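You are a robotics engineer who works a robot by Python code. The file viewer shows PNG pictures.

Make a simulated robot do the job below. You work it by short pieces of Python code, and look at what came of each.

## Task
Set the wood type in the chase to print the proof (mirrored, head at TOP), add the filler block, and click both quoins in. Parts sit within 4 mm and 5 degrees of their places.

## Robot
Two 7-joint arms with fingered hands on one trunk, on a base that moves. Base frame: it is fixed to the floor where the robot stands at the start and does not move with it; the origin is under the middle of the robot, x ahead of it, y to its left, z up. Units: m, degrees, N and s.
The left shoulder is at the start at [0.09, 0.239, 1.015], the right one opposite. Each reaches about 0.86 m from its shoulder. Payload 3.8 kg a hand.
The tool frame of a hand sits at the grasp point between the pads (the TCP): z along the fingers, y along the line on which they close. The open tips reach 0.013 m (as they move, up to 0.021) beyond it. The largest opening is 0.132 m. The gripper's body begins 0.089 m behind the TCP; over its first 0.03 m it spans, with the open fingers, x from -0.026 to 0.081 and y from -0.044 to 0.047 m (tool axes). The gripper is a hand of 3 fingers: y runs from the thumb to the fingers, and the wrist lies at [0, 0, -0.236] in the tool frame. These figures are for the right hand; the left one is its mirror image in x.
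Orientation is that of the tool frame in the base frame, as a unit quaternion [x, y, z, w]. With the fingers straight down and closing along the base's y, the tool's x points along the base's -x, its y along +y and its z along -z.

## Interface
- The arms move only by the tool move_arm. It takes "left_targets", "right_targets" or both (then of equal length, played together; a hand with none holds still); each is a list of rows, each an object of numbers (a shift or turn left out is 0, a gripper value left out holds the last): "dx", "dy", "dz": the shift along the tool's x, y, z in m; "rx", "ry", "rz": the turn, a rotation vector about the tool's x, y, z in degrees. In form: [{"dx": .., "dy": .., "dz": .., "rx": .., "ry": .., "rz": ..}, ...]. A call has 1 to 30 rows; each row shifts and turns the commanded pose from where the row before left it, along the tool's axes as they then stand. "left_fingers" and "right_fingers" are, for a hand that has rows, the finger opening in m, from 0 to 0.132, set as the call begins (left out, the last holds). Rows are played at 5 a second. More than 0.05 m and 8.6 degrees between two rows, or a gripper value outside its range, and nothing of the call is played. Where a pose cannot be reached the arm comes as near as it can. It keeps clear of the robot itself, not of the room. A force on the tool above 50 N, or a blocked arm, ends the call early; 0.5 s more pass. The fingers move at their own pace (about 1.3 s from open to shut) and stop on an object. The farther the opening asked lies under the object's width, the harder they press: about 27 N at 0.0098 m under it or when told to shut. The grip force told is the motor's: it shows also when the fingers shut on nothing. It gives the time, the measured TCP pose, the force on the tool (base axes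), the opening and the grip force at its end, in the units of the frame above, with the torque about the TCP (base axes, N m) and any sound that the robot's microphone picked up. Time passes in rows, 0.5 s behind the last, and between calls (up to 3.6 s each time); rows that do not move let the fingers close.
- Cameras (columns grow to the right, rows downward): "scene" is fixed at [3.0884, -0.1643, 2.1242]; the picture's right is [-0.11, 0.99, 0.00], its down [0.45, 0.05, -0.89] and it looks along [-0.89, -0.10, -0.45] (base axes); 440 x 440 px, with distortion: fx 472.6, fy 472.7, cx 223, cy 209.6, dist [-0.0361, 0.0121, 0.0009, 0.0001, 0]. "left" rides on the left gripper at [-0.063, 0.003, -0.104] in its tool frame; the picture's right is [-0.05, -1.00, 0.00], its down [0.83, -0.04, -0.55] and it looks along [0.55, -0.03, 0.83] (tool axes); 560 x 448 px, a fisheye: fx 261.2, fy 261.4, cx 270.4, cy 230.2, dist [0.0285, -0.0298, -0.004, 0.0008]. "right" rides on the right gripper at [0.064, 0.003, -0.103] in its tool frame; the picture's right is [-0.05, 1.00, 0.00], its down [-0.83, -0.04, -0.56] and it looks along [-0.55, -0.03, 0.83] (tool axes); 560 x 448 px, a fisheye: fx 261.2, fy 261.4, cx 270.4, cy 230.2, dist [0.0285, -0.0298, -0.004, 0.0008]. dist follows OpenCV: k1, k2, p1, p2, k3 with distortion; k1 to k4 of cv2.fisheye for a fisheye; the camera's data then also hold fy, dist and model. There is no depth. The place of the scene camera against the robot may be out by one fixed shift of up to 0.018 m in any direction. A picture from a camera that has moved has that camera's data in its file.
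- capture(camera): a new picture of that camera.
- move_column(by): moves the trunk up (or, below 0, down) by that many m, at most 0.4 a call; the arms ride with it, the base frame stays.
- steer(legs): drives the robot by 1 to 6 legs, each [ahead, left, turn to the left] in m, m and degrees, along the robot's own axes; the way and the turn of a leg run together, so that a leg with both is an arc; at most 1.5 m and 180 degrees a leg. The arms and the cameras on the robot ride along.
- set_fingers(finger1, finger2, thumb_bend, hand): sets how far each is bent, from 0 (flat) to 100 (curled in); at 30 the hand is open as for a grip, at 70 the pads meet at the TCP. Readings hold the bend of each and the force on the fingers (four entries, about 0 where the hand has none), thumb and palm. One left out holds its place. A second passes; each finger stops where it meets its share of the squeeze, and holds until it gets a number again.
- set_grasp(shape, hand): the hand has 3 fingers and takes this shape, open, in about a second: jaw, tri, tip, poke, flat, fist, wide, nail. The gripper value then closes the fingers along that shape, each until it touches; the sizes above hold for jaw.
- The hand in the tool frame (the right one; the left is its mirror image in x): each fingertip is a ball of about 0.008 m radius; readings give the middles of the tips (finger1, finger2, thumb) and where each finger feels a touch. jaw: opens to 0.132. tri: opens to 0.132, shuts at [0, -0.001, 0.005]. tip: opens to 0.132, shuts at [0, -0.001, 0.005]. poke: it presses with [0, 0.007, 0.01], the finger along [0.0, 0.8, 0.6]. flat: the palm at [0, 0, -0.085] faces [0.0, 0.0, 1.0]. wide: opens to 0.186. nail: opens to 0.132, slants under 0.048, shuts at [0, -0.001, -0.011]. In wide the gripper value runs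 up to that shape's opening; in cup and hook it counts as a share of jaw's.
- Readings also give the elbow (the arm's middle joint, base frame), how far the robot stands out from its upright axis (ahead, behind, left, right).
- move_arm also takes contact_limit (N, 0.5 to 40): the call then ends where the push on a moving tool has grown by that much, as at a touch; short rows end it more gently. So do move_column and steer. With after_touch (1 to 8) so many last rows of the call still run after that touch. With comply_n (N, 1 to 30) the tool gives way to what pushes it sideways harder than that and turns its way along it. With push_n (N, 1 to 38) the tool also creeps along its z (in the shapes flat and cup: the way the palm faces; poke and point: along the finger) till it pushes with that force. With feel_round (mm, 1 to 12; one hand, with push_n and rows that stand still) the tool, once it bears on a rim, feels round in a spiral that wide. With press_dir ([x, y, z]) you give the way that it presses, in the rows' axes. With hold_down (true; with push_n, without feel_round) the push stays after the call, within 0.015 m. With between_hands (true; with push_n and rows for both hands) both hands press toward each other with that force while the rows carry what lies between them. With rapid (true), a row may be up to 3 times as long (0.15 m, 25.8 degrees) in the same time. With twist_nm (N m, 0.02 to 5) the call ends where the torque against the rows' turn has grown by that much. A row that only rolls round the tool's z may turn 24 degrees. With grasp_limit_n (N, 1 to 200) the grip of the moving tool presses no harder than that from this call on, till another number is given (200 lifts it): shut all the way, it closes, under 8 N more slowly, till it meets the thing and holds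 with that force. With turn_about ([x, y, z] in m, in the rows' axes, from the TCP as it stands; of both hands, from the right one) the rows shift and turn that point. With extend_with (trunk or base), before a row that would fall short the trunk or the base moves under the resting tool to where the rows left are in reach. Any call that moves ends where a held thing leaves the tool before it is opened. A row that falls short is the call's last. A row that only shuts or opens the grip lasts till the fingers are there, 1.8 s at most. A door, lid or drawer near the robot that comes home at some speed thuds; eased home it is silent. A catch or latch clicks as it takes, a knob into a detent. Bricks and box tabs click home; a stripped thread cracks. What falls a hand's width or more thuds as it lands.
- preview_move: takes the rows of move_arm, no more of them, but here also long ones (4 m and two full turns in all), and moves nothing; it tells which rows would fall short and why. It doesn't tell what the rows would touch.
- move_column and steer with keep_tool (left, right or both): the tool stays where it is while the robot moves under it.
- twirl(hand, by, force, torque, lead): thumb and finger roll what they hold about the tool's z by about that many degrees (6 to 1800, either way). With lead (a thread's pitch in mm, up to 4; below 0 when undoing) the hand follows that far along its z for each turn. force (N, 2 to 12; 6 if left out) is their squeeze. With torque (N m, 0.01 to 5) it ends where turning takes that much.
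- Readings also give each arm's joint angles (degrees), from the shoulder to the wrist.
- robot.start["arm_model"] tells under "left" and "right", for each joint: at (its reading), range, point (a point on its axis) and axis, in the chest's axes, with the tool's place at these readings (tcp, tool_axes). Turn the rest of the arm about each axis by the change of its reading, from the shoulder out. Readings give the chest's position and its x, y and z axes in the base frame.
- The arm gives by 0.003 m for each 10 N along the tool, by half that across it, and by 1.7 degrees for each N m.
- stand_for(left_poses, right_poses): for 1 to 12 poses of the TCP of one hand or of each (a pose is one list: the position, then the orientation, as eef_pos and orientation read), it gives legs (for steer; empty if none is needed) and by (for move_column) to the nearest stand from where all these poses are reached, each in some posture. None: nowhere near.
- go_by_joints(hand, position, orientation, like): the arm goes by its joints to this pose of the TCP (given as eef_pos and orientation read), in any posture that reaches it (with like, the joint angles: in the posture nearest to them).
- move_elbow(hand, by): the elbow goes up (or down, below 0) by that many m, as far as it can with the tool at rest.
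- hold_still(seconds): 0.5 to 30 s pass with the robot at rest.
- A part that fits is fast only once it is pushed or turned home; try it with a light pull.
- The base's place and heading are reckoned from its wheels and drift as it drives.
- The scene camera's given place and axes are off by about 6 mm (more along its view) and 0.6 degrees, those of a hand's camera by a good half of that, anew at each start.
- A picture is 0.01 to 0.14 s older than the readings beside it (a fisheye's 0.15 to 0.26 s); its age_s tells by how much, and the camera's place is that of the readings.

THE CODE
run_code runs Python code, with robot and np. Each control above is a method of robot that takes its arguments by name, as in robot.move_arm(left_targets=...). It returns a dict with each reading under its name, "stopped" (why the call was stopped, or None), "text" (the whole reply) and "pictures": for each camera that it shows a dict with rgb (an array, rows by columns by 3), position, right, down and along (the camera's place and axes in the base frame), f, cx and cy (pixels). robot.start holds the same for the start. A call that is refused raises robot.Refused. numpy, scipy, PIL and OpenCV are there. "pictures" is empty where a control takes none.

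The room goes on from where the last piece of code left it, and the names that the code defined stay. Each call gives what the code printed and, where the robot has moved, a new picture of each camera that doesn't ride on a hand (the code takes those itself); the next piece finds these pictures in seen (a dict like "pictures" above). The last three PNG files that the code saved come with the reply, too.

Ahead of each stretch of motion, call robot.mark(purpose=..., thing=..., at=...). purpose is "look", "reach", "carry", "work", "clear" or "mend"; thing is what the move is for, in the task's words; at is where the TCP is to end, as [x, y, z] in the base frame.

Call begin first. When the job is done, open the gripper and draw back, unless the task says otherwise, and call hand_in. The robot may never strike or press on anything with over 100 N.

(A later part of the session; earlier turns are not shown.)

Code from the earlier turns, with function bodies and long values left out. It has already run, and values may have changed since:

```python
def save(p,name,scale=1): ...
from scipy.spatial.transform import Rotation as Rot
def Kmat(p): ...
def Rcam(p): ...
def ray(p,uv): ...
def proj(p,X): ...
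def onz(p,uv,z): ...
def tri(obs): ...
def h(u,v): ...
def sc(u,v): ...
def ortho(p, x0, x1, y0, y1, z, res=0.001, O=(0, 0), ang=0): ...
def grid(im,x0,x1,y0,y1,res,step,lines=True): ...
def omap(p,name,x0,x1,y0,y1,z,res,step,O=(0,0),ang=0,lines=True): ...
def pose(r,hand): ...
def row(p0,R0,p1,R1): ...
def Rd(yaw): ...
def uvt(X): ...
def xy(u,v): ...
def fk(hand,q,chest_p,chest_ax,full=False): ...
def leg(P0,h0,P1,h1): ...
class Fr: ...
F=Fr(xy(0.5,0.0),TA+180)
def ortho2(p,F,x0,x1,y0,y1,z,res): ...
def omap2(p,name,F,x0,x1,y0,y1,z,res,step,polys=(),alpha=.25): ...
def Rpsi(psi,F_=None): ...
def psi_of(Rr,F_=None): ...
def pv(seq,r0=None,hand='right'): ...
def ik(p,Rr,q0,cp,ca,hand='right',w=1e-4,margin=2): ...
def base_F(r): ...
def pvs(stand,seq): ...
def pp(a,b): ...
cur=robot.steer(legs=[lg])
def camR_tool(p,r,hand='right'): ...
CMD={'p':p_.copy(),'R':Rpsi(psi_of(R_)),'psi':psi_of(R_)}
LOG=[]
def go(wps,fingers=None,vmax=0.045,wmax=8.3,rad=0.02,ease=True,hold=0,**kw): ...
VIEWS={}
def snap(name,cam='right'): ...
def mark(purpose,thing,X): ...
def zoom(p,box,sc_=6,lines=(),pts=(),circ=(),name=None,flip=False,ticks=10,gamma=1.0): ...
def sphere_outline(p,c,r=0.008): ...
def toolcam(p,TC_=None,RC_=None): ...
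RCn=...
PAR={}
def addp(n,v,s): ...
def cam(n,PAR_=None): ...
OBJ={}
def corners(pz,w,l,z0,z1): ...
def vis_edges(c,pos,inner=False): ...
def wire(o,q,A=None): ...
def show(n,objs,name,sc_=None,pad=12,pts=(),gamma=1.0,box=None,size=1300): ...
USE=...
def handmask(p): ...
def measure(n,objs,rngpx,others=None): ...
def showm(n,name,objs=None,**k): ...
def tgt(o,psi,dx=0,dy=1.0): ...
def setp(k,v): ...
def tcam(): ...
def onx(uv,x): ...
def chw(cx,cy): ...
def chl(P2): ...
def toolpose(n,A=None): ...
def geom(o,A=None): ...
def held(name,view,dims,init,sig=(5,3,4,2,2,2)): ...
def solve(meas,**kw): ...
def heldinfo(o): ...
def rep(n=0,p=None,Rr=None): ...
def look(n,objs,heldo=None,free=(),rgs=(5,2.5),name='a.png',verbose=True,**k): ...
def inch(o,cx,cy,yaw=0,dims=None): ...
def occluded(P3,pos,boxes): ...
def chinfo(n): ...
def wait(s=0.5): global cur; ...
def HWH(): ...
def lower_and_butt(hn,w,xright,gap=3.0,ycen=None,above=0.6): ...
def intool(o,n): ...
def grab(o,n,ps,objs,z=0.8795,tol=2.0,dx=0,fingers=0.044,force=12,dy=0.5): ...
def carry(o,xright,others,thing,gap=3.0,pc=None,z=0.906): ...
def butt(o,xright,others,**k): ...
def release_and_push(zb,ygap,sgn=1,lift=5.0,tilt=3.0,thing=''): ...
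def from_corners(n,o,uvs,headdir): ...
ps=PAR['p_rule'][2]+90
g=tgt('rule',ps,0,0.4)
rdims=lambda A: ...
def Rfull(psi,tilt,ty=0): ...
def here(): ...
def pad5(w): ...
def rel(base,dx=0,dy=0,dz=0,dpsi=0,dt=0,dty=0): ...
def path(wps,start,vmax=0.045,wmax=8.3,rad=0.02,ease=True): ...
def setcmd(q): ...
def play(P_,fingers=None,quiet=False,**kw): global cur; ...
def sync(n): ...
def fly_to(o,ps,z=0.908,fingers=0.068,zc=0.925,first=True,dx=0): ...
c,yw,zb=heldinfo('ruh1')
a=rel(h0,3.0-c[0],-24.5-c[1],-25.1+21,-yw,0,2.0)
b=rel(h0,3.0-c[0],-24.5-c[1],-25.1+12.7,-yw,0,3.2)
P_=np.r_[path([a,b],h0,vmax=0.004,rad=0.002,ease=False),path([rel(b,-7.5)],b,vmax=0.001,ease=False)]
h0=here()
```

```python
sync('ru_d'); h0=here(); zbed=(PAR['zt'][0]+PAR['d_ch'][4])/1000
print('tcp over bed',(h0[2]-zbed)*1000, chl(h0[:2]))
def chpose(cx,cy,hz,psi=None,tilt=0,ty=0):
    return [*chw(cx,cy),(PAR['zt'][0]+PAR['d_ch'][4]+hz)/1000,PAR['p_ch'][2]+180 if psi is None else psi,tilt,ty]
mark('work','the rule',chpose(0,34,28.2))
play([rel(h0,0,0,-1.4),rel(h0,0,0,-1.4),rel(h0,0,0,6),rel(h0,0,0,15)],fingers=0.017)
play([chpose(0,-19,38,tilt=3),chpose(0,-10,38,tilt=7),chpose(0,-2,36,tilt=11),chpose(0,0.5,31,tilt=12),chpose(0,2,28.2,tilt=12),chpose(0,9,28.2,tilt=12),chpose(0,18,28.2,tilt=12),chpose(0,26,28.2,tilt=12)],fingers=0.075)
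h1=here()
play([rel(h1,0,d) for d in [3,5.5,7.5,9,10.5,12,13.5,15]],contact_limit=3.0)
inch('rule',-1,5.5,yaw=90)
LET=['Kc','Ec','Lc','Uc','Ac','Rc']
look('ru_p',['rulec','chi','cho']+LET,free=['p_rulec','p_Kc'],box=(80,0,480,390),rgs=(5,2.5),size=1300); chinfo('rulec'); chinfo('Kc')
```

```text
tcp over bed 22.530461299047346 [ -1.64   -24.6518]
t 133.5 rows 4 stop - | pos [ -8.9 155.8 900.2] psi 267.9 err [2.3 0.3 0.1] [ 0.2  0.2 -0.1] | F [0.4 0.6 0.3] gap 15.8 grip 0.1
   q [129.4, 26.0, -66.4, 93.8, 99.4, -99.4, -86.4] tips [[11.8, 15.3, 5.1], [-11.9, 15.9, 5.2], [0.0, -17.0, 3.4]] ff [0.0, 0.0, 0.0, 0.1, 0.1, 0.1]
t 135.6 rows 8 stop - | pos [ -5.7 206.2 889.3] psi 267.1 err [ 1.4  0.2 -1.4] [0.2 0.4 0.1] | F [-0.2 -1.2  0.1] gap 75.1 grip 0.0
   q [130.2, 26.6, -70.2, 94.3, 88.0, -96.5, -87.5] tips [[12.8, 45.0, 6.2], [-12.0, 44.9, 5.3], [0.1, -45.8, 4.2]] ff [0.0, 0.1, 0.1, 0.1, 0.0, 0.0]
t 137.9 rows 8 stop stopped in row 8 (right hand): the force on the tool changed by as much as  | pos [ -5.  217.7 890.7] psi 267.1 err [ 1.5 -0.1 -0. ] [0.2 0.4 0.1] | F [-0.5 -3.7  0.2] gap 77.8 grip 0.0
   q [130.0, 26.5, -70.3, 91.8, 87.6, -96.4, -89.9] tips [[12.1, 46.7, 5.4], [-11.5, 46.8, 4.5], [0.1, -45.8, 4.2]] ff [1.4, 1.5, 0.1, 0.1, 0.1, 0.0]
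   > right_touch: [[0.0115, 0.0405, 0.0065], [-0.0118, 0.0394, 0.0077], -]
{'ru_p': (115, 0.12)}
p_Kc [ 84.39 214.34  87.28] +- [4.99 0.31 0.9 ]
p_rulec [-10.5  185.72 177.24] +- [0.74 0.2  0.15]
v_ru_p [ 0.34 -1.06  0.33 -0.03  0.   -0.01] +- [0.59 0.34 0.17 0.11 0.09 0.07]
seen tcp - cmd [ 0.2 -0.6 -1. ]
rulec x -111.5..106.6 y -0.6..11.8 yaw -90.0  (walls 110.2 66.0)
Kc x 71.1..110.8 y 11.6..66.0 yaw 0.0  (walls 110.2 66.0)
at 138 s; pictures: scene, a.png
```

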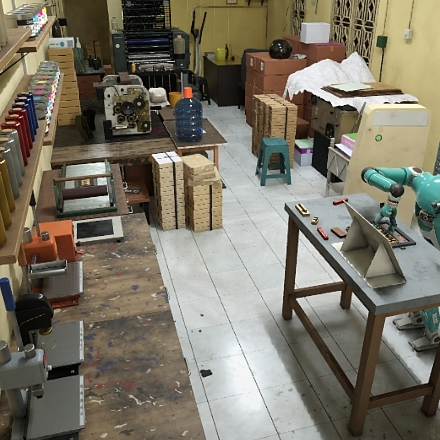

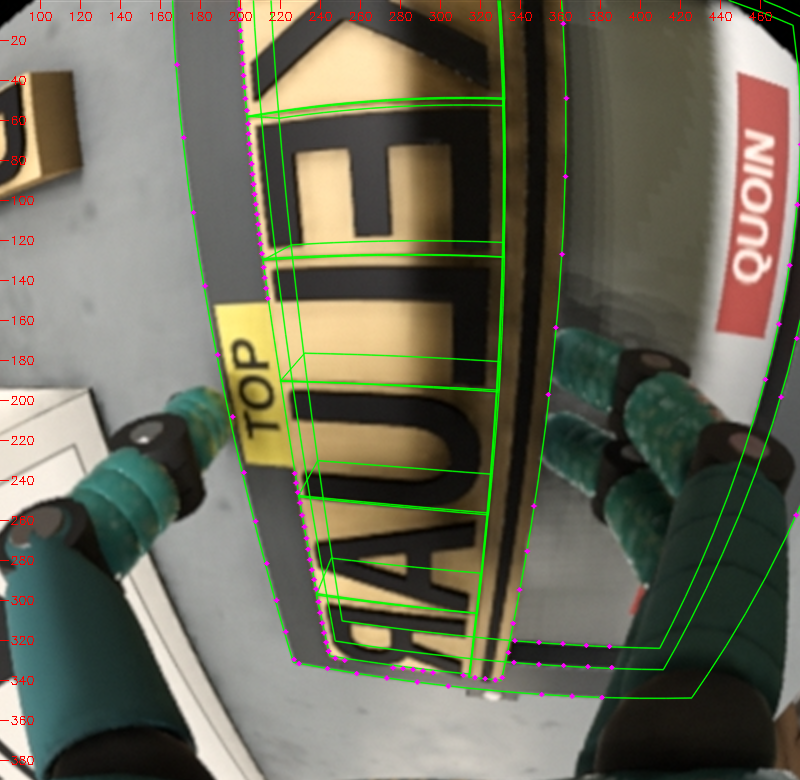

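```python
def pvs(stand,seq):
    bx,by,bh=base_F(cur); sx,sy,sh=stand; a=np.radians(bh-sh); c,s=np.cos(a),np.sin(a)
    pv([(bx+c*(X-sx)-s*(Y-sy),by+s*(X-sx)+c*(Y-sy),Z,psi+bh-sh) for X,Y,Z,psi in seq])
def pp(a,b): return [(a[0],a[1],0.92,a[2]),(a[0],a[1],0.875,a[2]),(a[0],a[1],0.915,a[2]),(b[0],b[1],0.915,b[2]),(b[0],b[1],0.875,b[2]),(b[0],b[1],0.92,b[2])]
print(base_F(cur))
for stand in [(0.047,-0.255,112),(0.04,-0.245,110),(0.035,-0.24,106)]:
    print(stand)
    pvs(stand,[(0.2,0.33,0.95,210)]+pp((0.38,0.489,175),(-0.03,0.158,177))+pp((0.08,0.422,275),(0.054,0.134,267))+pp((0.096,0.51,263),(0.044,0.122,267)))
    pvs(stand,[(0.2,0.33,0.95,210)]+pp((0.096,0.51,173),(-0.066,0.128,177))+pp((0.4165,0.215,194),(0.044,0.122,267)))
```

```text
(np.float64(0.04734591243499723), np.float64(-0.2609236037822082), 83.80000000000001)
(0.047, -0.255, 112)
[0, 1, 2, 3, 4, 5, 6, 7, 8, 9, 10, 11, 12, 13, 14, 15, 16, 17, 18] every row is in reach
[0, 1, 2, 3, 4, 5, 6, 7, 8, 9, 10, 11, 12] every row is in reach
(0.04, -0.245, 110)
[0, 1, 2, 3, 4, 5, 6, 7, 8, 9, 10, 11, 12, 13, 14, 15, 16, 17, 18] every row is in reach
[0, 1, 2, 3, 4, 5, 6, 7, 8, 9, 10, 11, 12] every row is in reach
(0.035, -0.24, 106)
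[0, 1, 2, 3, 4, 5, 6, 7, 8, 9, 10, 11, 12, 13, 14, 15, 16, 17, 18] every row is in reach
[0, 1, 2, 3, 4, 5, 6, 7, 8, 9, 10, 11, 12] every row is in reach
at 138 s; pictures: scene
```

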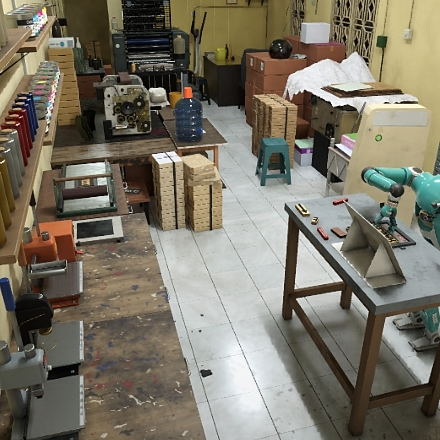

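```python
mark('reach','the arrow',(0.38,0.489,0.879))
h0=here(); a=rel(h0,0,-5,1)
P_=np.r_[[a],path([(a[0]+0.005,a[1],0.935,a[3]-3,6),(0.25,0.36,0.945,200)],a,rad=0.025)]
play(P_)
b=cur['robot x, y, heading']
lg=leg(b[:2],b[2],F.w(np.array([0.04,-0.247])),F.ang+111-360); print(lg)
cur=robot.steer(legs=[lg],keep_tool='right'); rep(0,CMD['p'],CMD['R']); print(base_F(cur))
cur=robot.set_grasp(shape='wide',hand='right'); rep(0,CMD['p'],CMD['R'])
STAND=3; addp('st3',[0,0,0],[6,6,1])
look('w_0',['arrow','F','fill','B','q2','q1'],free=['st3'],box=(40,0,540,400),rgs=(7,4,2.5))
```

```text
t 140.6 rows 11 stop - | pos [252.5 359.  944.9] psi 200.1 err [ 2.5 -1.  -0.1] [ 0.3  0.  -0.1] | F [ 0.   0.1 -0.4] gap 75.0 grip 0.0
   q [129.7, 47.3, -73.0, 59.3, 97.8, -103.4, -74.2] tips [[12.9, 45.2, 6.2], [-12.1, 45.2, 5.1], [0.0, -47.1, 4.3]] ff [0.0, 0.1, 0.0, 0.1, 0.0, 0.0]
[0.014893216432423704, 0.0055433380503114756, 27.19999999999999]
t 144.8 rows 0 stop - | pos [254.1 360.5 945.1] psi 199.9 err [4.1 0.5 0.1] [ 0.  -0.3  0.1] | F [-0.4 -0.1  0.8] gap 75.0 grip 0.1
   q [116.8, 99.0, -67.8, 96.7, 105.6, -102.2, -61.4] tips [[12.9, 45.2, 6.2], [-12.1, 45.2, 5.1], [0.0, -47.1, 4.3]] ff [0.1, 0.1, 0.0, 0.1, 0.0, 0.0]
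(np.float64(0.04239863454978922), np.float64(-0.24603957067533383), 111.0)
t 145.7 rows 0 stop - | pos [254.  360.2 945.4] psi 199.9 err [4.  0.2 0.4] [ 0.  -0.3  0.1] | F [ 0.1  0.9 -0.2] gap 185.0 grip 0.1
   q [116.9, 98.9, -67.8, 96.6, 105.6, -102.3, -61.4] tips [[12.2, 100.3, -11.7], [-12.0, 100.0, -11.7], [-0.4, -100.1, -13.1]] ff [0.0, 0.0, 0.1, 0.0, 0.1, 0.1]
{'w_0': (174, 0.2)}
st3 [ 4.13 -1.44 -0.54] +- [1.43 1.25 0.15]
v_w_0 [-0.17 -0.01 -1.75  0.03  0.08 -0.  ] +- [1.18 1.18 0.39 0.1  0.09 0.12]
seen tcp - cmd [ 9.  -2.7 -1. ]
at 146 s; pictures: scene, a.png
```

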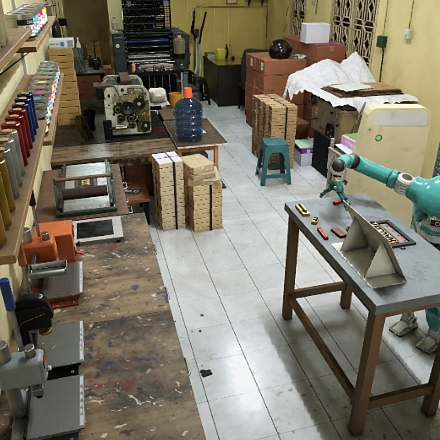

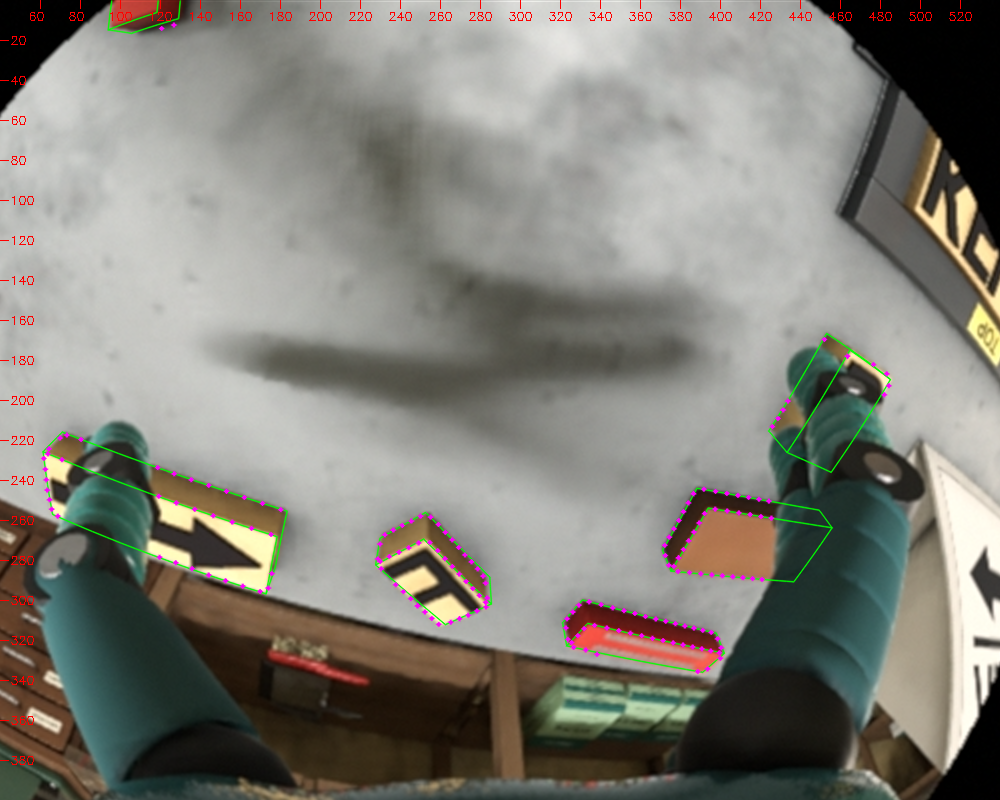

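```python
FV=F
def cam(n,PAR_=None):
    A=PAR_ or PAR; p=VIEWS[n]; q={k:p[k] for k in ('rgb','f','fy','cx','cy','dist','model')}
    if 'Rw' not in p: p['Rw']=Rot.from_matrix(Rcam(p)).as_matrix()
    Rw=p['Rw']; Rt=Rw@RCn[p['cam']].T; he=A['he_'+p['cam']]
    pos=p['position']+Rt@he[:3]/1000; Rw=Rw@Rot.from_rotvec(he[3:],degrees=True).as_matrix()
    if 'v_'+n in A:
        e=A['v_'+n]; pos=pos+e[:3]/1000; Rw=Rot.from_rotvec(e[3:],degrees=True).as_matrix()@Rw
    s=A['st%d'%p['stand']]; Rz=Rot.from_euler('z',s[2],degrees=True).as_matrix(); RF=Rot.from_euler('z',-FV.ang,degrees=True).as_matrix()
    c0=np.array([0.2,0.2,0]); pl=Rz@(FV.l(pos)-c0)+c0+[s[0]/1000,s[1]/1000,0]; Rl=Rz@RF@Rw
    q.update(position=pl,right=Rl[:,0],down=Rl[:,1],along=Rl[:,2]); return q
def reframe(st_):
    global F
    s=PAR[st_]; a=np.radians(-s[2]); Ri=np.array([[np.cos(a),-np.sin(a)],[np.sin(a),np.cos(a)]]); c0=np.array([.2,.2])
    o=Ri@(-c0-s[:2]/1000)+c0; F=Fr(FV.w(o),FV.ang-s[2])
reframe('st3')
mp,mR=pose(cur,'right'); print(F.l(mp),toolpose('w_0')[0],psi_of(mR))
setcmd([*toolpose('w_0')[0],psi_of(mR)])
ps=PAR['p_arrow'][2]; g=tgt('arrow',ps,1.5,0.3)
go([(g[0]-0.01,g[1]-0.01,0.925,ps+2),(*g,0.908,ps)],fingers=0.146,hold=3)
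look('ar_0',['arrow','F'],free=['p_arrow','d_arrow'],box=(60,40,500,330),rgs=(6,4,2.5))
```

```text
[0.2597 0.3582 0.9454] [0.259  0.3573 0.944 ] 199.35064011386703
t 147.7 rows 9 stop - | pos [379.4 487.6 909.2] psi 174.9 err [ 0.1 -0.3  1.2] [-0.1 -0.2  0.1] | F [ 0.7  0.4 -0.2] gap 146.1 grip 0.1
   q [113.0, 85.1, -69.2, 47.5, 93.2, -101.3, -75.0] tips [[12.2, 80.9, 0.8], [-12.2, 81.2, 0.7], [-0.9, -82.6, -0.5]] ff [0.0, 0.2, 0.0, 0.0, 0.1, 0.0]
   > right_mean force: [-0.28, -0.24, -0.15]
{'ar_0': (129, 0.21)}
p_arrow [379.12 489.25 175.27] +- [0.65 0.38 0.18]
d_arrow [ 41.77 129.89] +- [0.31 0.75]
v_ar_0 [-0.14  2.18 -0.99  0.04  0.02  0.1 ] +- [0.67 0.42 0.73 0.11 0.11 0.12]
seen tcp - cmd [-0.1 -0.3  0.3]
at 148 s; pictures: scene, a.png
```

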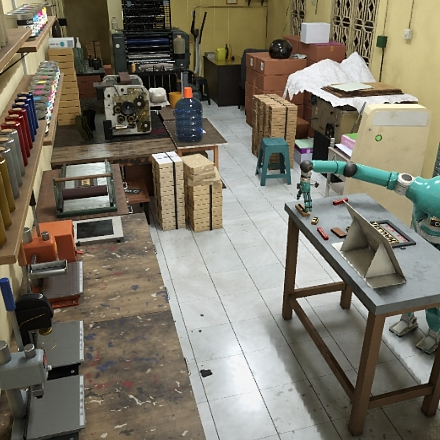

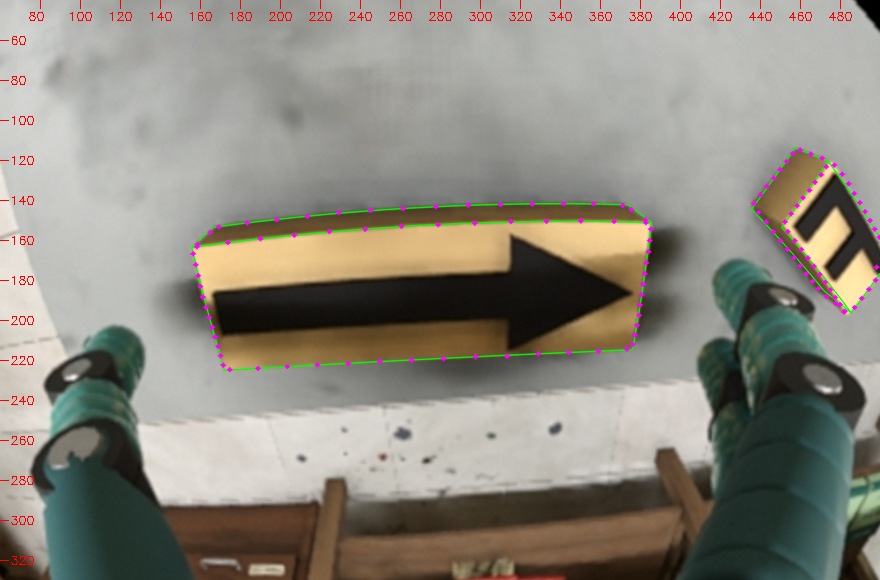

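```python
ok=grab('arrow','ar_0',PAR['p_arrow'][2],['F'],tol=3,z=0.878,dx=1.5,fingers=0.120,force=14,dy=0.5)
print(PAR.get('h_arrowh'))
if ok and min(cur['right_finger forces'][:2])>2:
    pc=PAR['p_ch'][2]+90; t=chw(-110.2+23+65,-0.6-4-21-1.5); mark('carry','the arrow',(*t,0.881)); h_=here()
    go([(h_[0]-0.004,h_[1]-0.004,0.918,h_[3]),(t[0]+0.01,t[1]+0.006,0.922,pc),(*t,0.906,pc)],hold=3)
    held('arh1','ar_c',OBJ['arrow']['dims'],PAR['h_arrowh'],(1,.6,1.2,1.5,1.5,1.5))
    look('ar_c',['arh1','chi','cho','rulec']+LET,'arh1',box=(20,0,540,390),rgs=(7,4,2.5),name='b.png'); heldinfo('arh1')
```

```text
t 149.2 rows 6 stop - | pos [379.  487.9 877.8] psi 175.3 err [ 0.5  0.1 -0.2] [-0.3 -0.2 -0.1] | F [0.1 0.2 0.5] gap 146.1 grip 0.0
   q [111.6, 86.2, -74.0, 50.2, 97.3, -96.4, -74.3] tips [[12.2, 80.9, 0.8], [-12.2, 81.2, 0.7], [-0.9, -82.6, -0.5]] ff [0.0, 0.0, 0.1, 0.0, 0.0, 0.0]
seen tcp - cmd [ 0.1  0.8 -0. ]
in tool [-0.7 -0.5 -0.7]
t 150.3 rows 2 stop - | pos [378.8 487.7 878.3] psi 175.2 err [ 0.3 -0.1  0.3] [-0.2 -0.3  0.1] | F [0.6 0.2 2. ] gap 128.8 grip 14.3
   q [111.7, 86.2, -74.0, 50.3, 97.2, -96.5, -74.2] tips [[11.7, 71.6, 5.2], [-11.7, 72.3, 4.6], [0.3, -70.9, 5.6]] ff [5.8, 7.8, 0.1, 0.1, 13.7, 0.0]
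   > right_mean force: [0.12, 0.3, 0.5]
   > right_touch: [[0.0112, 0.0658, -0.0014], [-0.0109, 0.0653, -0.0008], [0.0001, -0.0639, -0.002]]
{'ar_0g': (117, 0.3)}
h_arrowh [-1.06  0.09  0.01  0.05  0.2   0.07] +- [0.11 0.3  0.22 0.41 0.38 0.2 ]
v_ar_0g [ 0.25  0.33 -1.34 -0.01  0.02  0.06] +- [0.69 0.4  0.66 0.12 0.11 0.12]
seen tcp - cmd [-0.7  0.3 -0.1]
[-1.0604  0.0927  0.0091  0.0509  0.2043  0.0703]
t 153.8 rows 17 stop - | pos [-30.7 153.  905.1] psi 177.2 err [ 1.1 -1.  -0.9] [-0.1  0.1 -0. ] | F [ 0.1 -0.4 -0.9] gap 128.2 grip 13.7
   q [127.8, 58.9, -70.5, 121.0, 108.1, -92.8, 25.0] tips [[11.9, 72.2, 6.3], [-11.7, 72.3, 4.6], [0.3, -70.9, 5.6]] ff [6.2, 7.5, 0.0, 0.0, 13.8, 0.0]
   > right_mean force: [-0.23, -0.26, -0.77]
   > right_touch: [[0.0117, 0.0664, -0.0023], [-0.0128, 0.0668, -0.0004], [0.0002, -0.0638, -0.0022]]
{'ar_c': (157, 0.24)}
h_arh1 [-1.01  0.56 -0.74 -0.14 -2.24 -0.16] +- [0.14 0.45 0.28 0.66 0.46 0.27]
v_ar_c [-1.06 -0.04  0.44 -0.    0.07 -0.02] +- [0.4  0.27 0.2  0.09 0.09 0.06]
seen tcp - cmd [ 1.5 -1.2 -1.5]
arh1 bottom x -86.2..43.7 y -47.3..-5.5 centre [-21.2 -26.4] yaw -90.00 above bed [23.2 25.  25.2 23.5]
at 154 s; pictures: scene, a.png, b.png
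```

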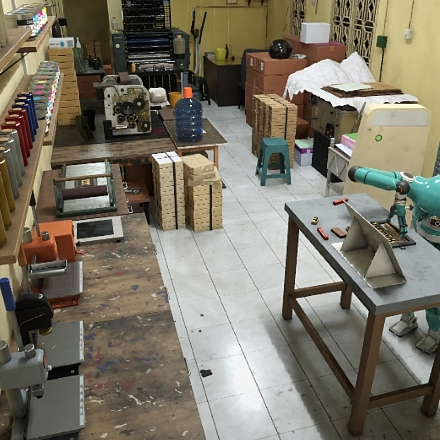

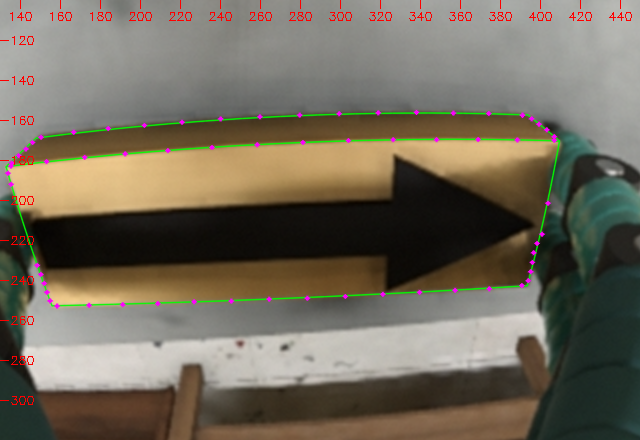

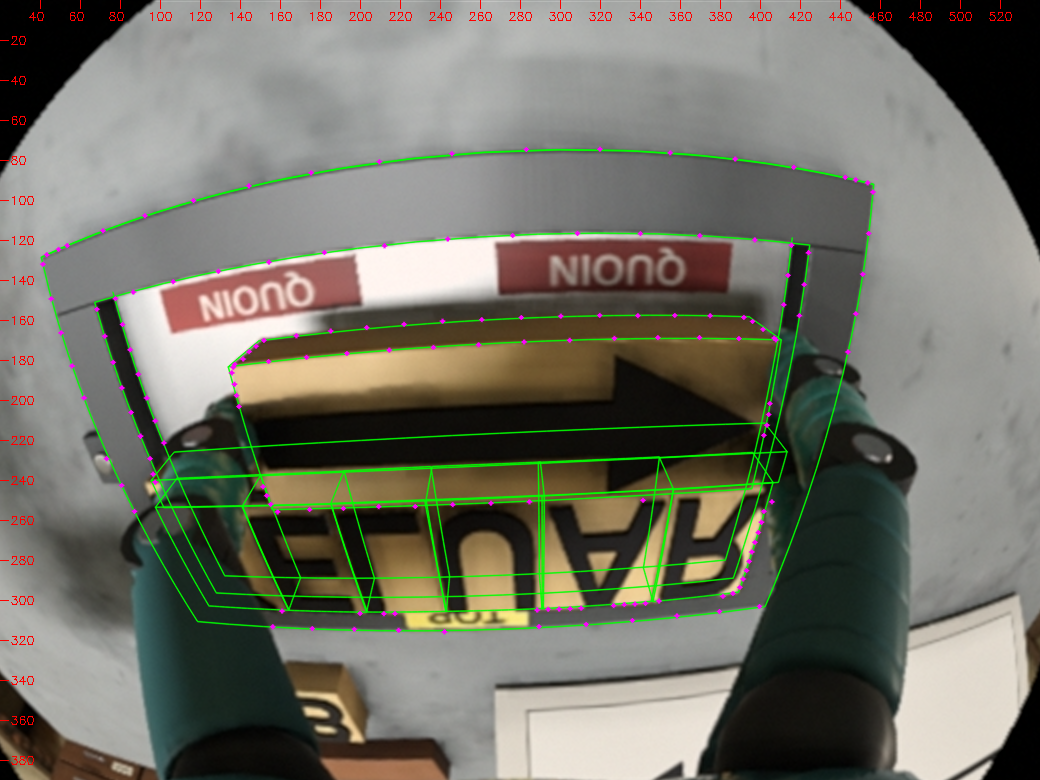

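```python
sync('ar_c'); h0=here()
a=rel(h0,0,1.5,-4); b=rel(h0,0,1.5,-23.2)
P_=np.r_[path([a,b],h0,vmax=0.005,rad=0.002,ease=False),path([rel(b,0,7)],b,vmax=0.001,ease=False)]
play(P_,contact_limit=2.5)
held('arh2','ar_b',OBJ['arrow']['dims'],PAR['h_arh1'],(1,.6,1.2,1.5,1.5,1.5))
look('ar_b',['arh2','chi','cho','rulec']+LET,'arh2',box=(20,0,540,390),rgs=(5,2.5)); heldinfo('arh2')
```

```text
t 156.4 rows 12 stop stopped in row 10 (right hand): the force on the tool changed by as much as | pos [-31.1 159.2 880.7] psi 177.4 err [-1.   0.1 -0.6] [-0.1  0.1 -0.2] | F [ 0.  -1.2 -1.6] gap 127.9 grip 13.7
   q [125.1, 58.6, -71.8, 121.3, 104.8, -91.3, 24.3] tips [[11.9, 71.8, 5.1], [-11.7, 72.3, 4.6], [0.3, -70.9, 5.6]] ff [5.6, 8.1, 0.0, 0.0, 13.4, 0.1]
   > right_touch: [[0.0114, 0.0666, -0.0019], [-0.0111, 0.0656, -0.0001], [0.0008, -0.0642, -0.0023]]
{'ar_b': (150, 0.3)}
h_arh2 [-1.18  0.5  -0.36 -0.24 -1.09 -0.07] +- [0.13 0.48 0.26 0.68 0.5  0.27]
v_ar_b [-0.13  0.1  -1.05  0.04  0.09 -0.07] +- [0.39 0.24 0.18 0.09 0.09 0.07]
seen tcp - cmd [-1.  -0.7  0.2]
arh2 bottom x -87.3..42.8 y -42.2..0.0 centre [-22.2 -21.1] yaw -89.79 above bed [0.1 1.  1.6 0.7]
at 156 s; pictures: scene, a.png
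```

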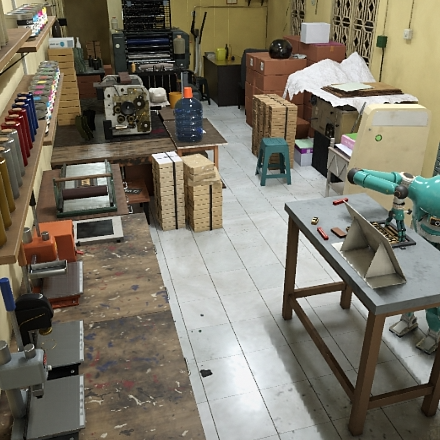

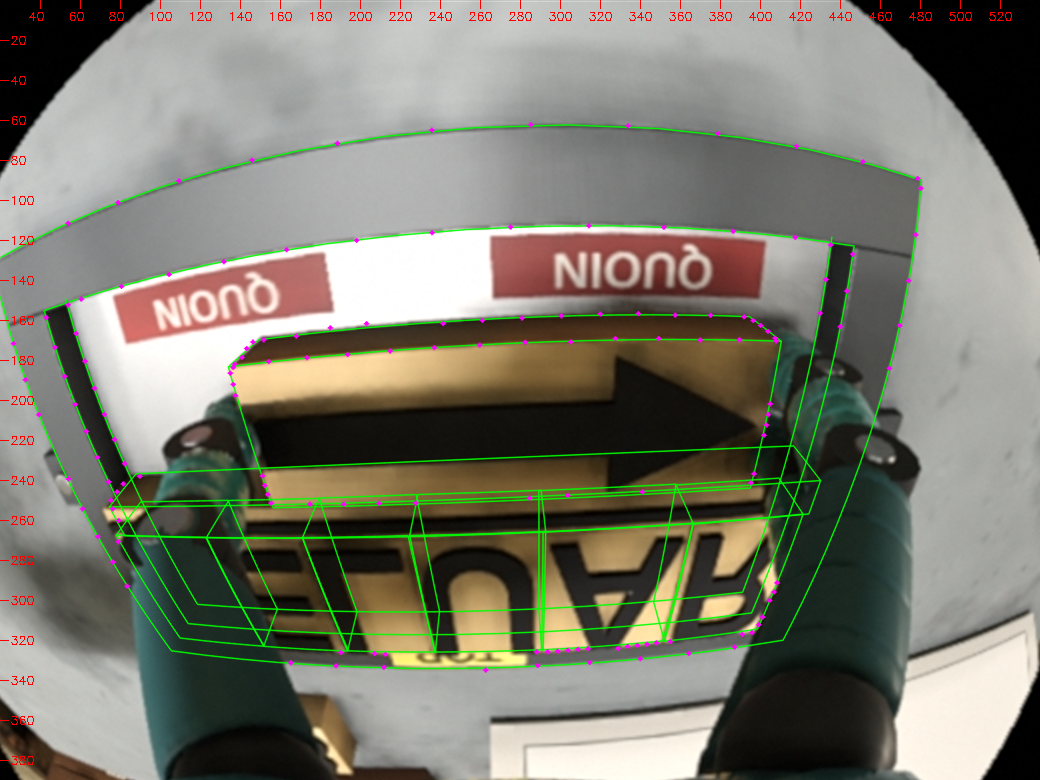

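```python
h0=here(); mark('work','the arrow',rel(h0,-26,0,3))
play([rel(h0,0,-0.3,-0.5),rel(h0,0,-0.3,-0.5),rel(h0,0,-0.5,2,0,-1.5),rel(h0,-2,-0.6,3.3,0,-2.5),rel(h0,-10,-0.6,3.3,0,-2.5),rel(h0,-20,-0.6,3.3,0,-2.5)],fingers=0.136)
h1=here()
play([rel(h1,-d) for d in [2.5,4.5,6,7.5,9,10.5,12,13.5]],contact_limit=2.5)
inch('arrow',-45,-21.3,yaw=90)
look('ar_p',['arrowc','chi','cho','rulec']+LET,free=['p_arrowc'],box=(20,0,540,390),rgs=(6,2.5)); chinfo('arrowc')
```

```text
t 158.6 rows 6 stop - | pos [-50.4 157.  885.1] psi 177.1 err [-0.4 -2.5  0.5] [-0.2 -0.3  0.1] | F [-0.5  0.  -0.4] gap 133.5 grip 0.0
   q [125.3, 56.5, -71.1, 119.8, 103.5, -89.9, 25.3] tips [[11.7, 75.9, 3.8], [-11.5, 75.7, 3.8], [0.8, -76.8, 2.4]] ff [0.0, 0.0, 0.0, 0.0, 0.1, 0.0]
t 160.9 rows 8 stop stopped in row 8 (right hand): the force on the tool changed by as much as  | pos [-59.8 158.2 883.6] psi 177.2 err [-0.1 -1.8 -1. ] [-0.  -0.2 -0.1] | F [ 3.4 -0.5  0.3] gap 135.5 grip 0.0
   q [125.4, 55.0, -71.3, 118.1, 103.1, -90.1, 25.1] tips [[11.7, 75.9, 3.8], [-11.5, 75.7, 3.8], [-0.6, -78.1, 2.1]] ff [0.0, 0.1, 0.1, 0.0, 3.6, 0.1]
   > right_touch: [-, -, [0.0004, -0.0702, -0.0022]]
{'ar_p': (172, 0.35)}
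p_arrowc [-54.97 160.79 177.35] +- [0.19 0.15 0.18]
v_ar_p [-0.28  0.81 -0.26 -0.03  0.13  0.01] +- [0.32 0.22 0.21 0.09 0.08 0.06]
seen tcp - cmd [-1.  -0.6  0. ]
arrowc x -110.6..19.3 y -42.5..-0.4 yaw -89.9  (walls 110.2 66.0)
at 161 s; pictures: scene, a.png
```

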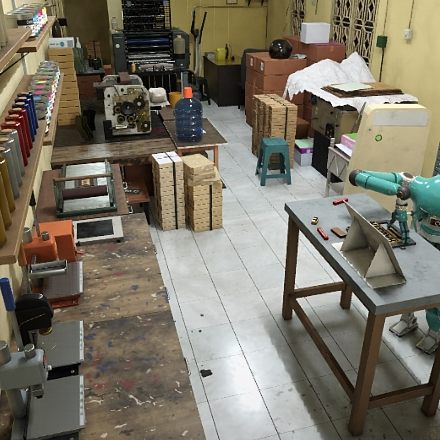

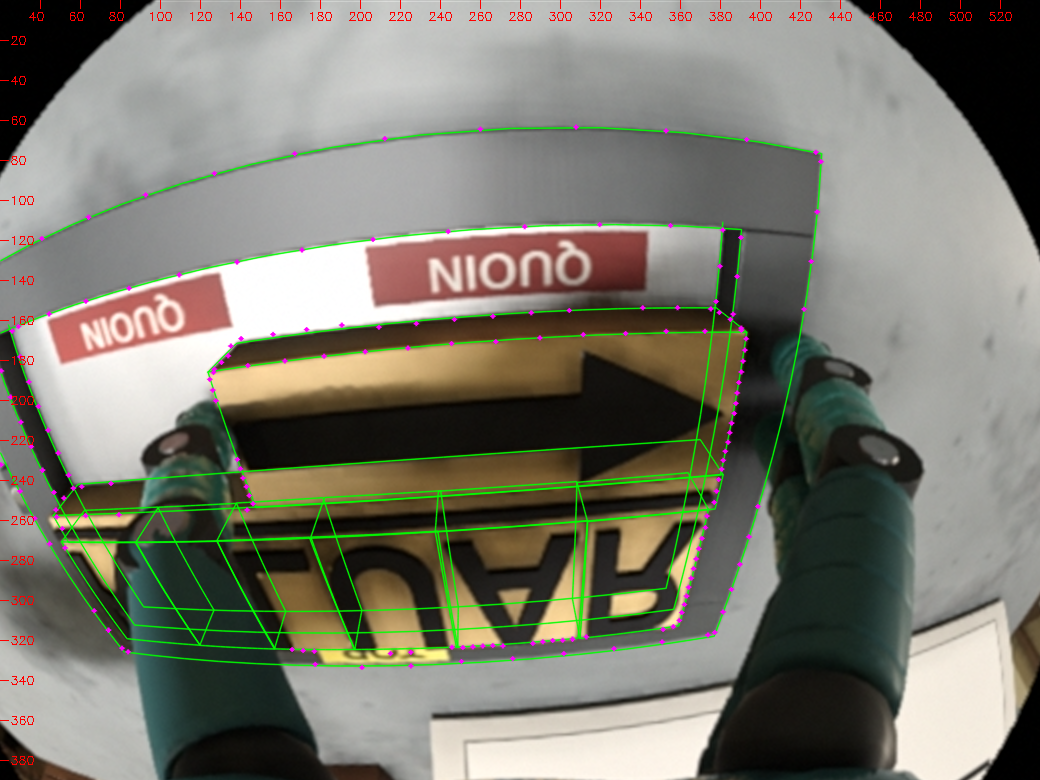

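```python
ps=PAR['p_fill'][2]+90; g=tgt('fill',ps,0,0.6)
mark('reach','the filler block',(*g,0.877))
h0=here(); play([rel(h0,4,0,0.5),rel(h0,4.5,0,8),rel(h0,6,0,22,0,1.5)],quiet=True)
h0=here(); P_=path([(h0[0]+0.03,h0[1]+0.02,0.925,h0[3]+8),(0.09,0.29,0.928,235),(g[0],g[1]-0.01,0.924,ps-2,-2),(*g,0.905,ps,-2.5)],h0,rad=0.04)
play(np.r_[P_,[P_[-1]]*3],fingers=0.056)
look('fi_0',['fill','B','q2','F'],free=['p_fill','d_fill'],box=(60,0,520,400),rgs=(6,4,2.5))
```

```text
t 165.3 rows 16 stop - | pos [ 78.1 421.4 904.9] psi 275.2 err [-1.7  0.2 -0.1] [ 0.2 -0.1 -0.3] | F [-0.1  0.3 -0.8] gap 56.1 grip 0.0
   q [116.7, 64.5, -64.5, 71.8, 95.1, -104.5, -129.7] tips [[11.5, 36.1, 5.1], [-12.5, 36.5, 4.1], [-0.1, -36.8, 4.1]] ff [0.0, 0.0, 0.1, 0.1, 0.1, 0.0]
   > right_mean force: [0.44, -0.07, -0.06]
{'fi_0': (149, 0.17)}
p_fill [ 81.47 422.62 184.49] +- [1.64 0.25 0.22]
d_fill [41.01 87.08 16.43] +- [1.36 3.28 4.34]
v_fi_0 [-0.71  0.51 -1.7  -0.    0.07 -0.01] +- [0.28 0.35 0.21 0.11 0.11 0.06]
seen tcp - cmd [-2.4 -0.7 -1.5]
at 165 s; pictures: scene, a.png
```

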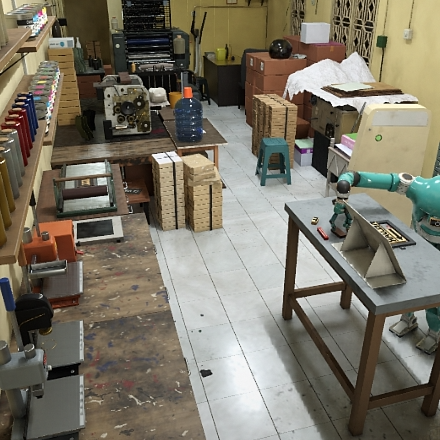

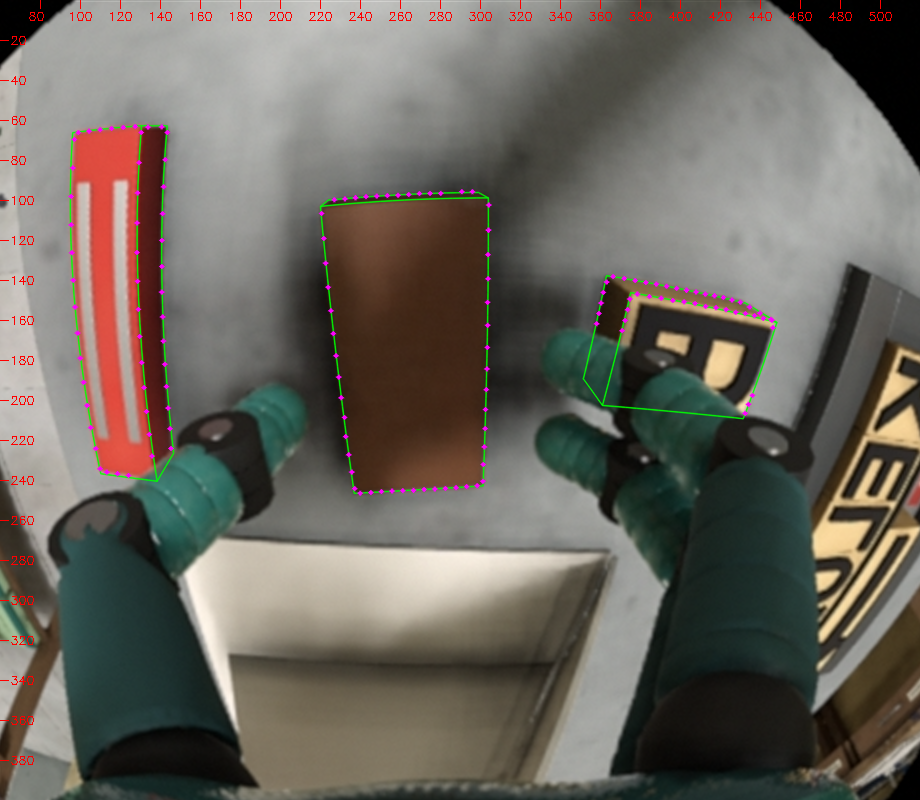

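```python
USE['L_0']=['L','B','fill','F','rule','q2']
vs=['fi_0','L_0','w_0','K4','K1','K0','R_0','L0','ru_0']
for k in range(2):
    M_={n:measure(n,[o for o in USE[n] if o not in('U',)],2.5) for n in vs}
    solve(M_,free=['v_'+n for n in vs]+['p_fill','d_fill','p_q1','p_q2','d_q','p_B'],verbose=k,sig=.5)
```

```text
{'fi_0': (150, 0.15), 'L_0': (215, 0.18), 'w_0': (174, 0.19), 'K4': (201, 0.17), 'K1': (110, 0.16), 'K0': (277, 0.18), 'R_0': (127, 0.35), 'L0': (134, 0.11), 'ru_0': (107, 0.28)}
p_B [ 86.36 338.04  87.91] +- [0.26 0.21 0.29]
p_fill [ 80.09 421.94 184.61] +- [0.3  0.27 0.18]
d_fill [41.63 88.44 15.35] +- [0.19 0.32 0.19]
d_q [ 21.86 108.39  17.07] +- [0.16 0.4  0.16]
p_q1 [416.47 214.51 103.79] +- [0.15 0.29 0.19]
p_q2 [ 95.43 509.78 172.71] +- [0.35 0.38 0.19]
at 165 s; pictures: none, as the robot has not moved
```

```python
sync('fi_0'); ps=PAR['p_fill'][2]+90; g=tgt('fill',ps,0,0.5)
go([(*g,0.898,ps,-2.5),(*g,0.8763,ps,-2.5)],vmax=0.007,rad=0.003,hold=2)
look('fi_d',['fill','B','q2'],name=None,verbose=False); print(intool('fill','fi_d').round(1), toolpose('fi_d')[0])
```

```text
t 167.0 rows 8 stop - | pos [ 80.8 422.  878.2] psi 274.7 err [0.7 0.6 1.9] [ 0.3 -0.1 -0.1] | F [-0.2 -0.  -0.3] gap 56.1 grip 0.1
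   q [113.6, 65.0, -64.4, 73.5, 94.2, -101.8, -129.0] tips [[11.5, 36.1, 5.1], [-12.5, 36.5, 4.1], [-0.1, -36.8, 4.1]] ff [0.0, 0.0, 0.0, 0.0, 0.0, 0.0]
   > right_mean force: [-0.11, -0.07, 0.09]
seen tcp - cmd [ 0.1 -0.1  2.2]
[-0.1 -0.7  2.9] [0.0802 0.4213 0.8785]
at 167 s; pictures: scene
```

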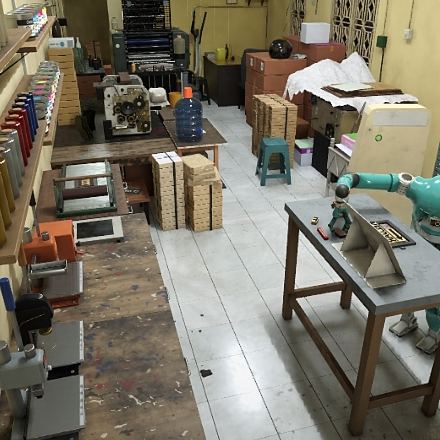

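```python
go([rel(here(),0,0,-2.2)])
go([here()],fingers=0.032,grasp_limit_n=12,hold=1)
fdims=lambda A:(A['d_fill'][1],A['d_fill'][0],A['d_fill'][2])
held('fih','fi_g',fdims,(0,-0.3,0.8,2.5,0,0),(2,.5,1.5,1.5,1.5,2))
look('fi_g',['fih','B','q2'],'fih',box=(130,60,450,320),size=900,name='b.png')
if min(cur['right_finger forces'][:2])>2 and PAR['h_fih'][2]<2.0:
    pc=PAR['p_ch'][2]+180; t=chw(19.4+3+44.2,-66+2.5+20.8); mark('carry','the filler block',(*t,0.886)); h_=here()
    go([(h_[0],h_[1],0.916,h_[3],-2.5),(t[0],t[1]+0.01,0.92,pc,-2.5),(*t,0.902,pc,-2.5)],hold=3)
    held('fih1','fi_c',fdims,PAR['h_fih'],(1,.5,1.2,1.5,1.5,1.5))
    look('fi_c',['fih1','chi','cho','rulec','arrowc']+LET,'fih1',box=(40,0,500,390),rgs=(7,4,2.5)); heldinfo('fih1')
```

```text
t 167.7 rows 1 stop - | pos [ 82.  422.8 875.4] psi 274.6 err [1.8 1.3 1.3] [0.1 0.  0. ] | F [-0.3 -0.1  0.1] gap 56.1 grip 0.1
   q [113.6, 65.3, -65.7, 73.7, 94.7, -100.9, -129.1] tips [[11.5, 36.1, 5.1], [-12.5, 36.5, 4.1], [-0.1, -36.8, 4.1]] ff [0.0, 0.1, 0.0, 0.1, 0.0, 0.0]
t 169.0 rows 2 stop - | pos [ 82.  423.  875.4] psi 274.6 err [1.8 1.5 1.3] [ 0.2 -0.1 -0. ] | F [ 0.3  0.5 -0.9] gap 38.6 grip 12.5
   q [113.6, 65.3, -65.6, 73.7, 94.7, -100.8, -129.1] tips [[11.7, 27.0, 4.7], [-11.5, 26.5, 5.5], [-0.6, -27.2, 4.5]] ff [5.7, 5.2, 0.0, 0.0, 11.1, 0.0]
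   > right_mean force: [0.15, 0.01, 0.23]
   > right_touch: [[0.012, 0.0219, 0.0048], [-0.0109, 0.0221, 0.0053], [-0.0012, -0.0199, 0.0046]]
{'fi_g': (142, 0.21)}
h_fih [-1.04  0.35  1.18  2.27  0.18  0.3 ] +- [0.1  0.11 0.32 0.79 0.37 0.18]
v_fi_g [ 0.78  0.4  -0.41 -0.02 -0.03 -0.13] +- [0.25 0.34 0.22 0.11 0.11 0.07]
seen tcp - cmd [0.8 0.2 1.8]
t 171.5 rows 12 stop - | pos [ 58.4 134.7 902.6] psi 267.6 err [2.3 0.6 0.6] [ 0.2 -0.3 -0.3] | F [ 0.1 -1.1 -0.6] gap 38.4 grip 12.1
   q [118.5, 74.0, -59.3, 134.4, 113.1, -95.2, -66.8] tips [[11.7, 27.0, 4.7], [-11.5, 26.5, 5.5], [-0.6, -27.2, 4.5]] ff [5.8, 5.5, 0.0, 0.0, 11.3, 0.0]
   > right_mean force: [-0.15, 0.11, -0.45]
   > right_touch: [[0.0113, 0.0226, 0.0049], [-0.0108, 0.0217, 0.005], [-0.0001, -0.02, 0.0044]]
{'fi_c': (182, 0.35)}
h_fih1 [-1.23  0.53  0.55  2.65  0.12  0.25] +- [0.12 0.12 0.37 0.95 0.41 0.18]
v_fi_c [-0.92 -0.52 -0.73  0.05 -0.   -0.12] +- [0.25 0.35 0.29 0.1  0.09 0.07]
seen tcp - cmd [1.4 0.5 0.9]
fih1 bottom x 22.4..110.9 y -63.5..-21.6 centre [ 66.6 -42.6] yaw -0.15 above bed [24.4 24.9 24.6 24.1]
at 172 s; pictures: scene, b.png, a.png
```

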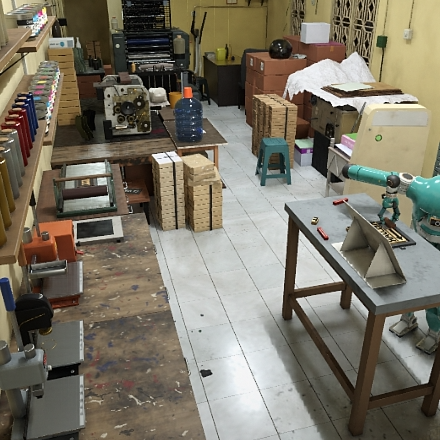

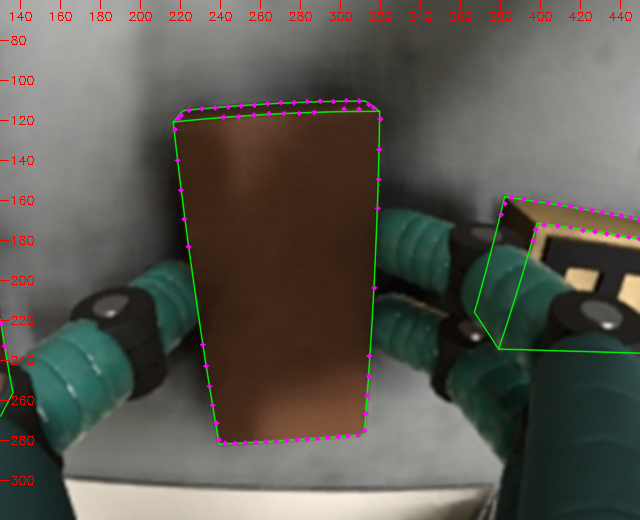

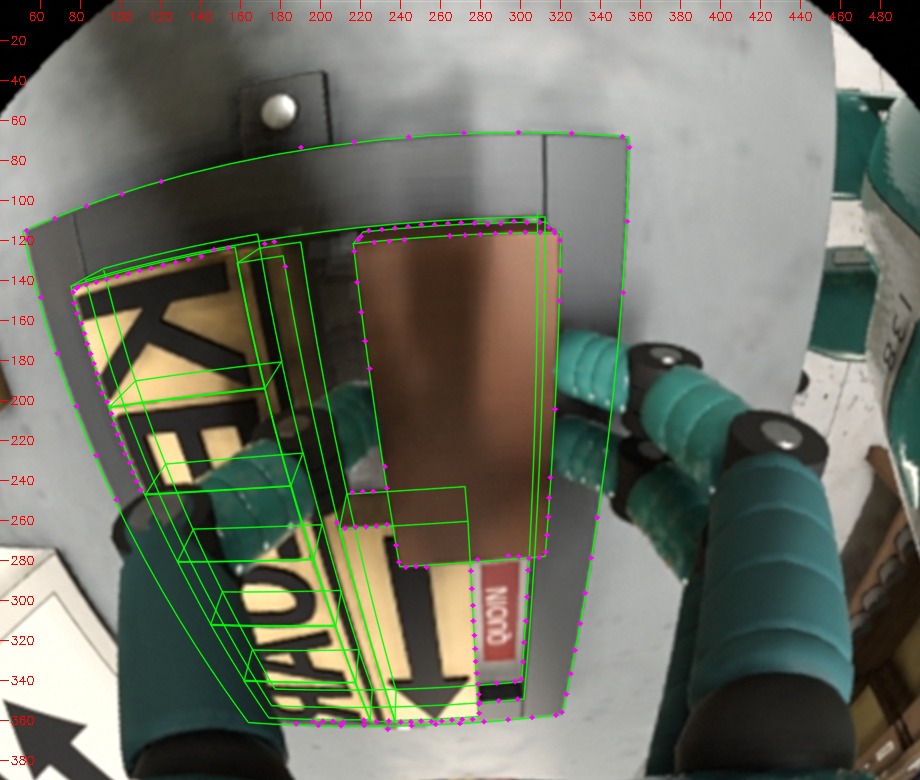

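```python
sync('fi_c'); h0=here()
b=rel(h0,0,0,-11.3,0.15)
P_=np.r_[path([b],h0,vmax=0.005,ease=False),path([rel(b,-6.5)],b,vmax=0.001,ease=False)]
play(P_,contact_limit=2.0)
held('fih2','fi_b',fdims,PAR['h_fih1'],(1,.5,1.2,1.5,1.5,1.5))
look('fi_b',['fih2','chi','cho','rulec','arrowc']+LET,'fih2',box=(120,60,400,330),rgs=(5,2.5)); heldinfo('fih2')
```

```text
t 173.5 rows 10 stop stopped in row 7 (right hand): the force on the tool changed by as much as  | pos [ 56.6 135.7 890.9] psi 267.6 err [ 0.   1.  -0.7] [ 0.2 -0.3 -0.1] | F [1.2 0.5 0.1] gap 38.4 grip 12.3
   q [117.0, 73.4, -60.0, 135.1, 111.0, -94.3, -66.3] tips [[11.7, 27.0, 4.7], [-11.5, 26.5, 5.5], [-0.6, -27.2, 4.5]] ff [6.1, 5.5, 0.1, 0.1, 11.5, 0.0]
   > right_touch: [[0.0119, 0.0219, 0.0054], [-0.0115, 0.0218, 0.0044], [0.0007, -0.0206, 0.0032]]
{'fi_b': (189, 0.29)}
h_fih2 [-1.18  0.64  0.75  3.16 -0.09  0.25] +- [0.11 0.12 0.35 0.88 0.37 0.19]
v_fi_b [ 0.22 -0.03 -0.42  0.03 -0.   -0.17] +- [0.22 0.31 0.25 0.1  0.08 0.06]
seen tcp - cmd [-1.  -0.1 -0.8]
fih2 bottom x 20.3..108.9 y -63.7..-21.8 centre [ 64.6 -42.7] yaw -0.16 above bed [12.1 13.  12.4 11.5]
at 173 s; pictures: scene, a.png
```

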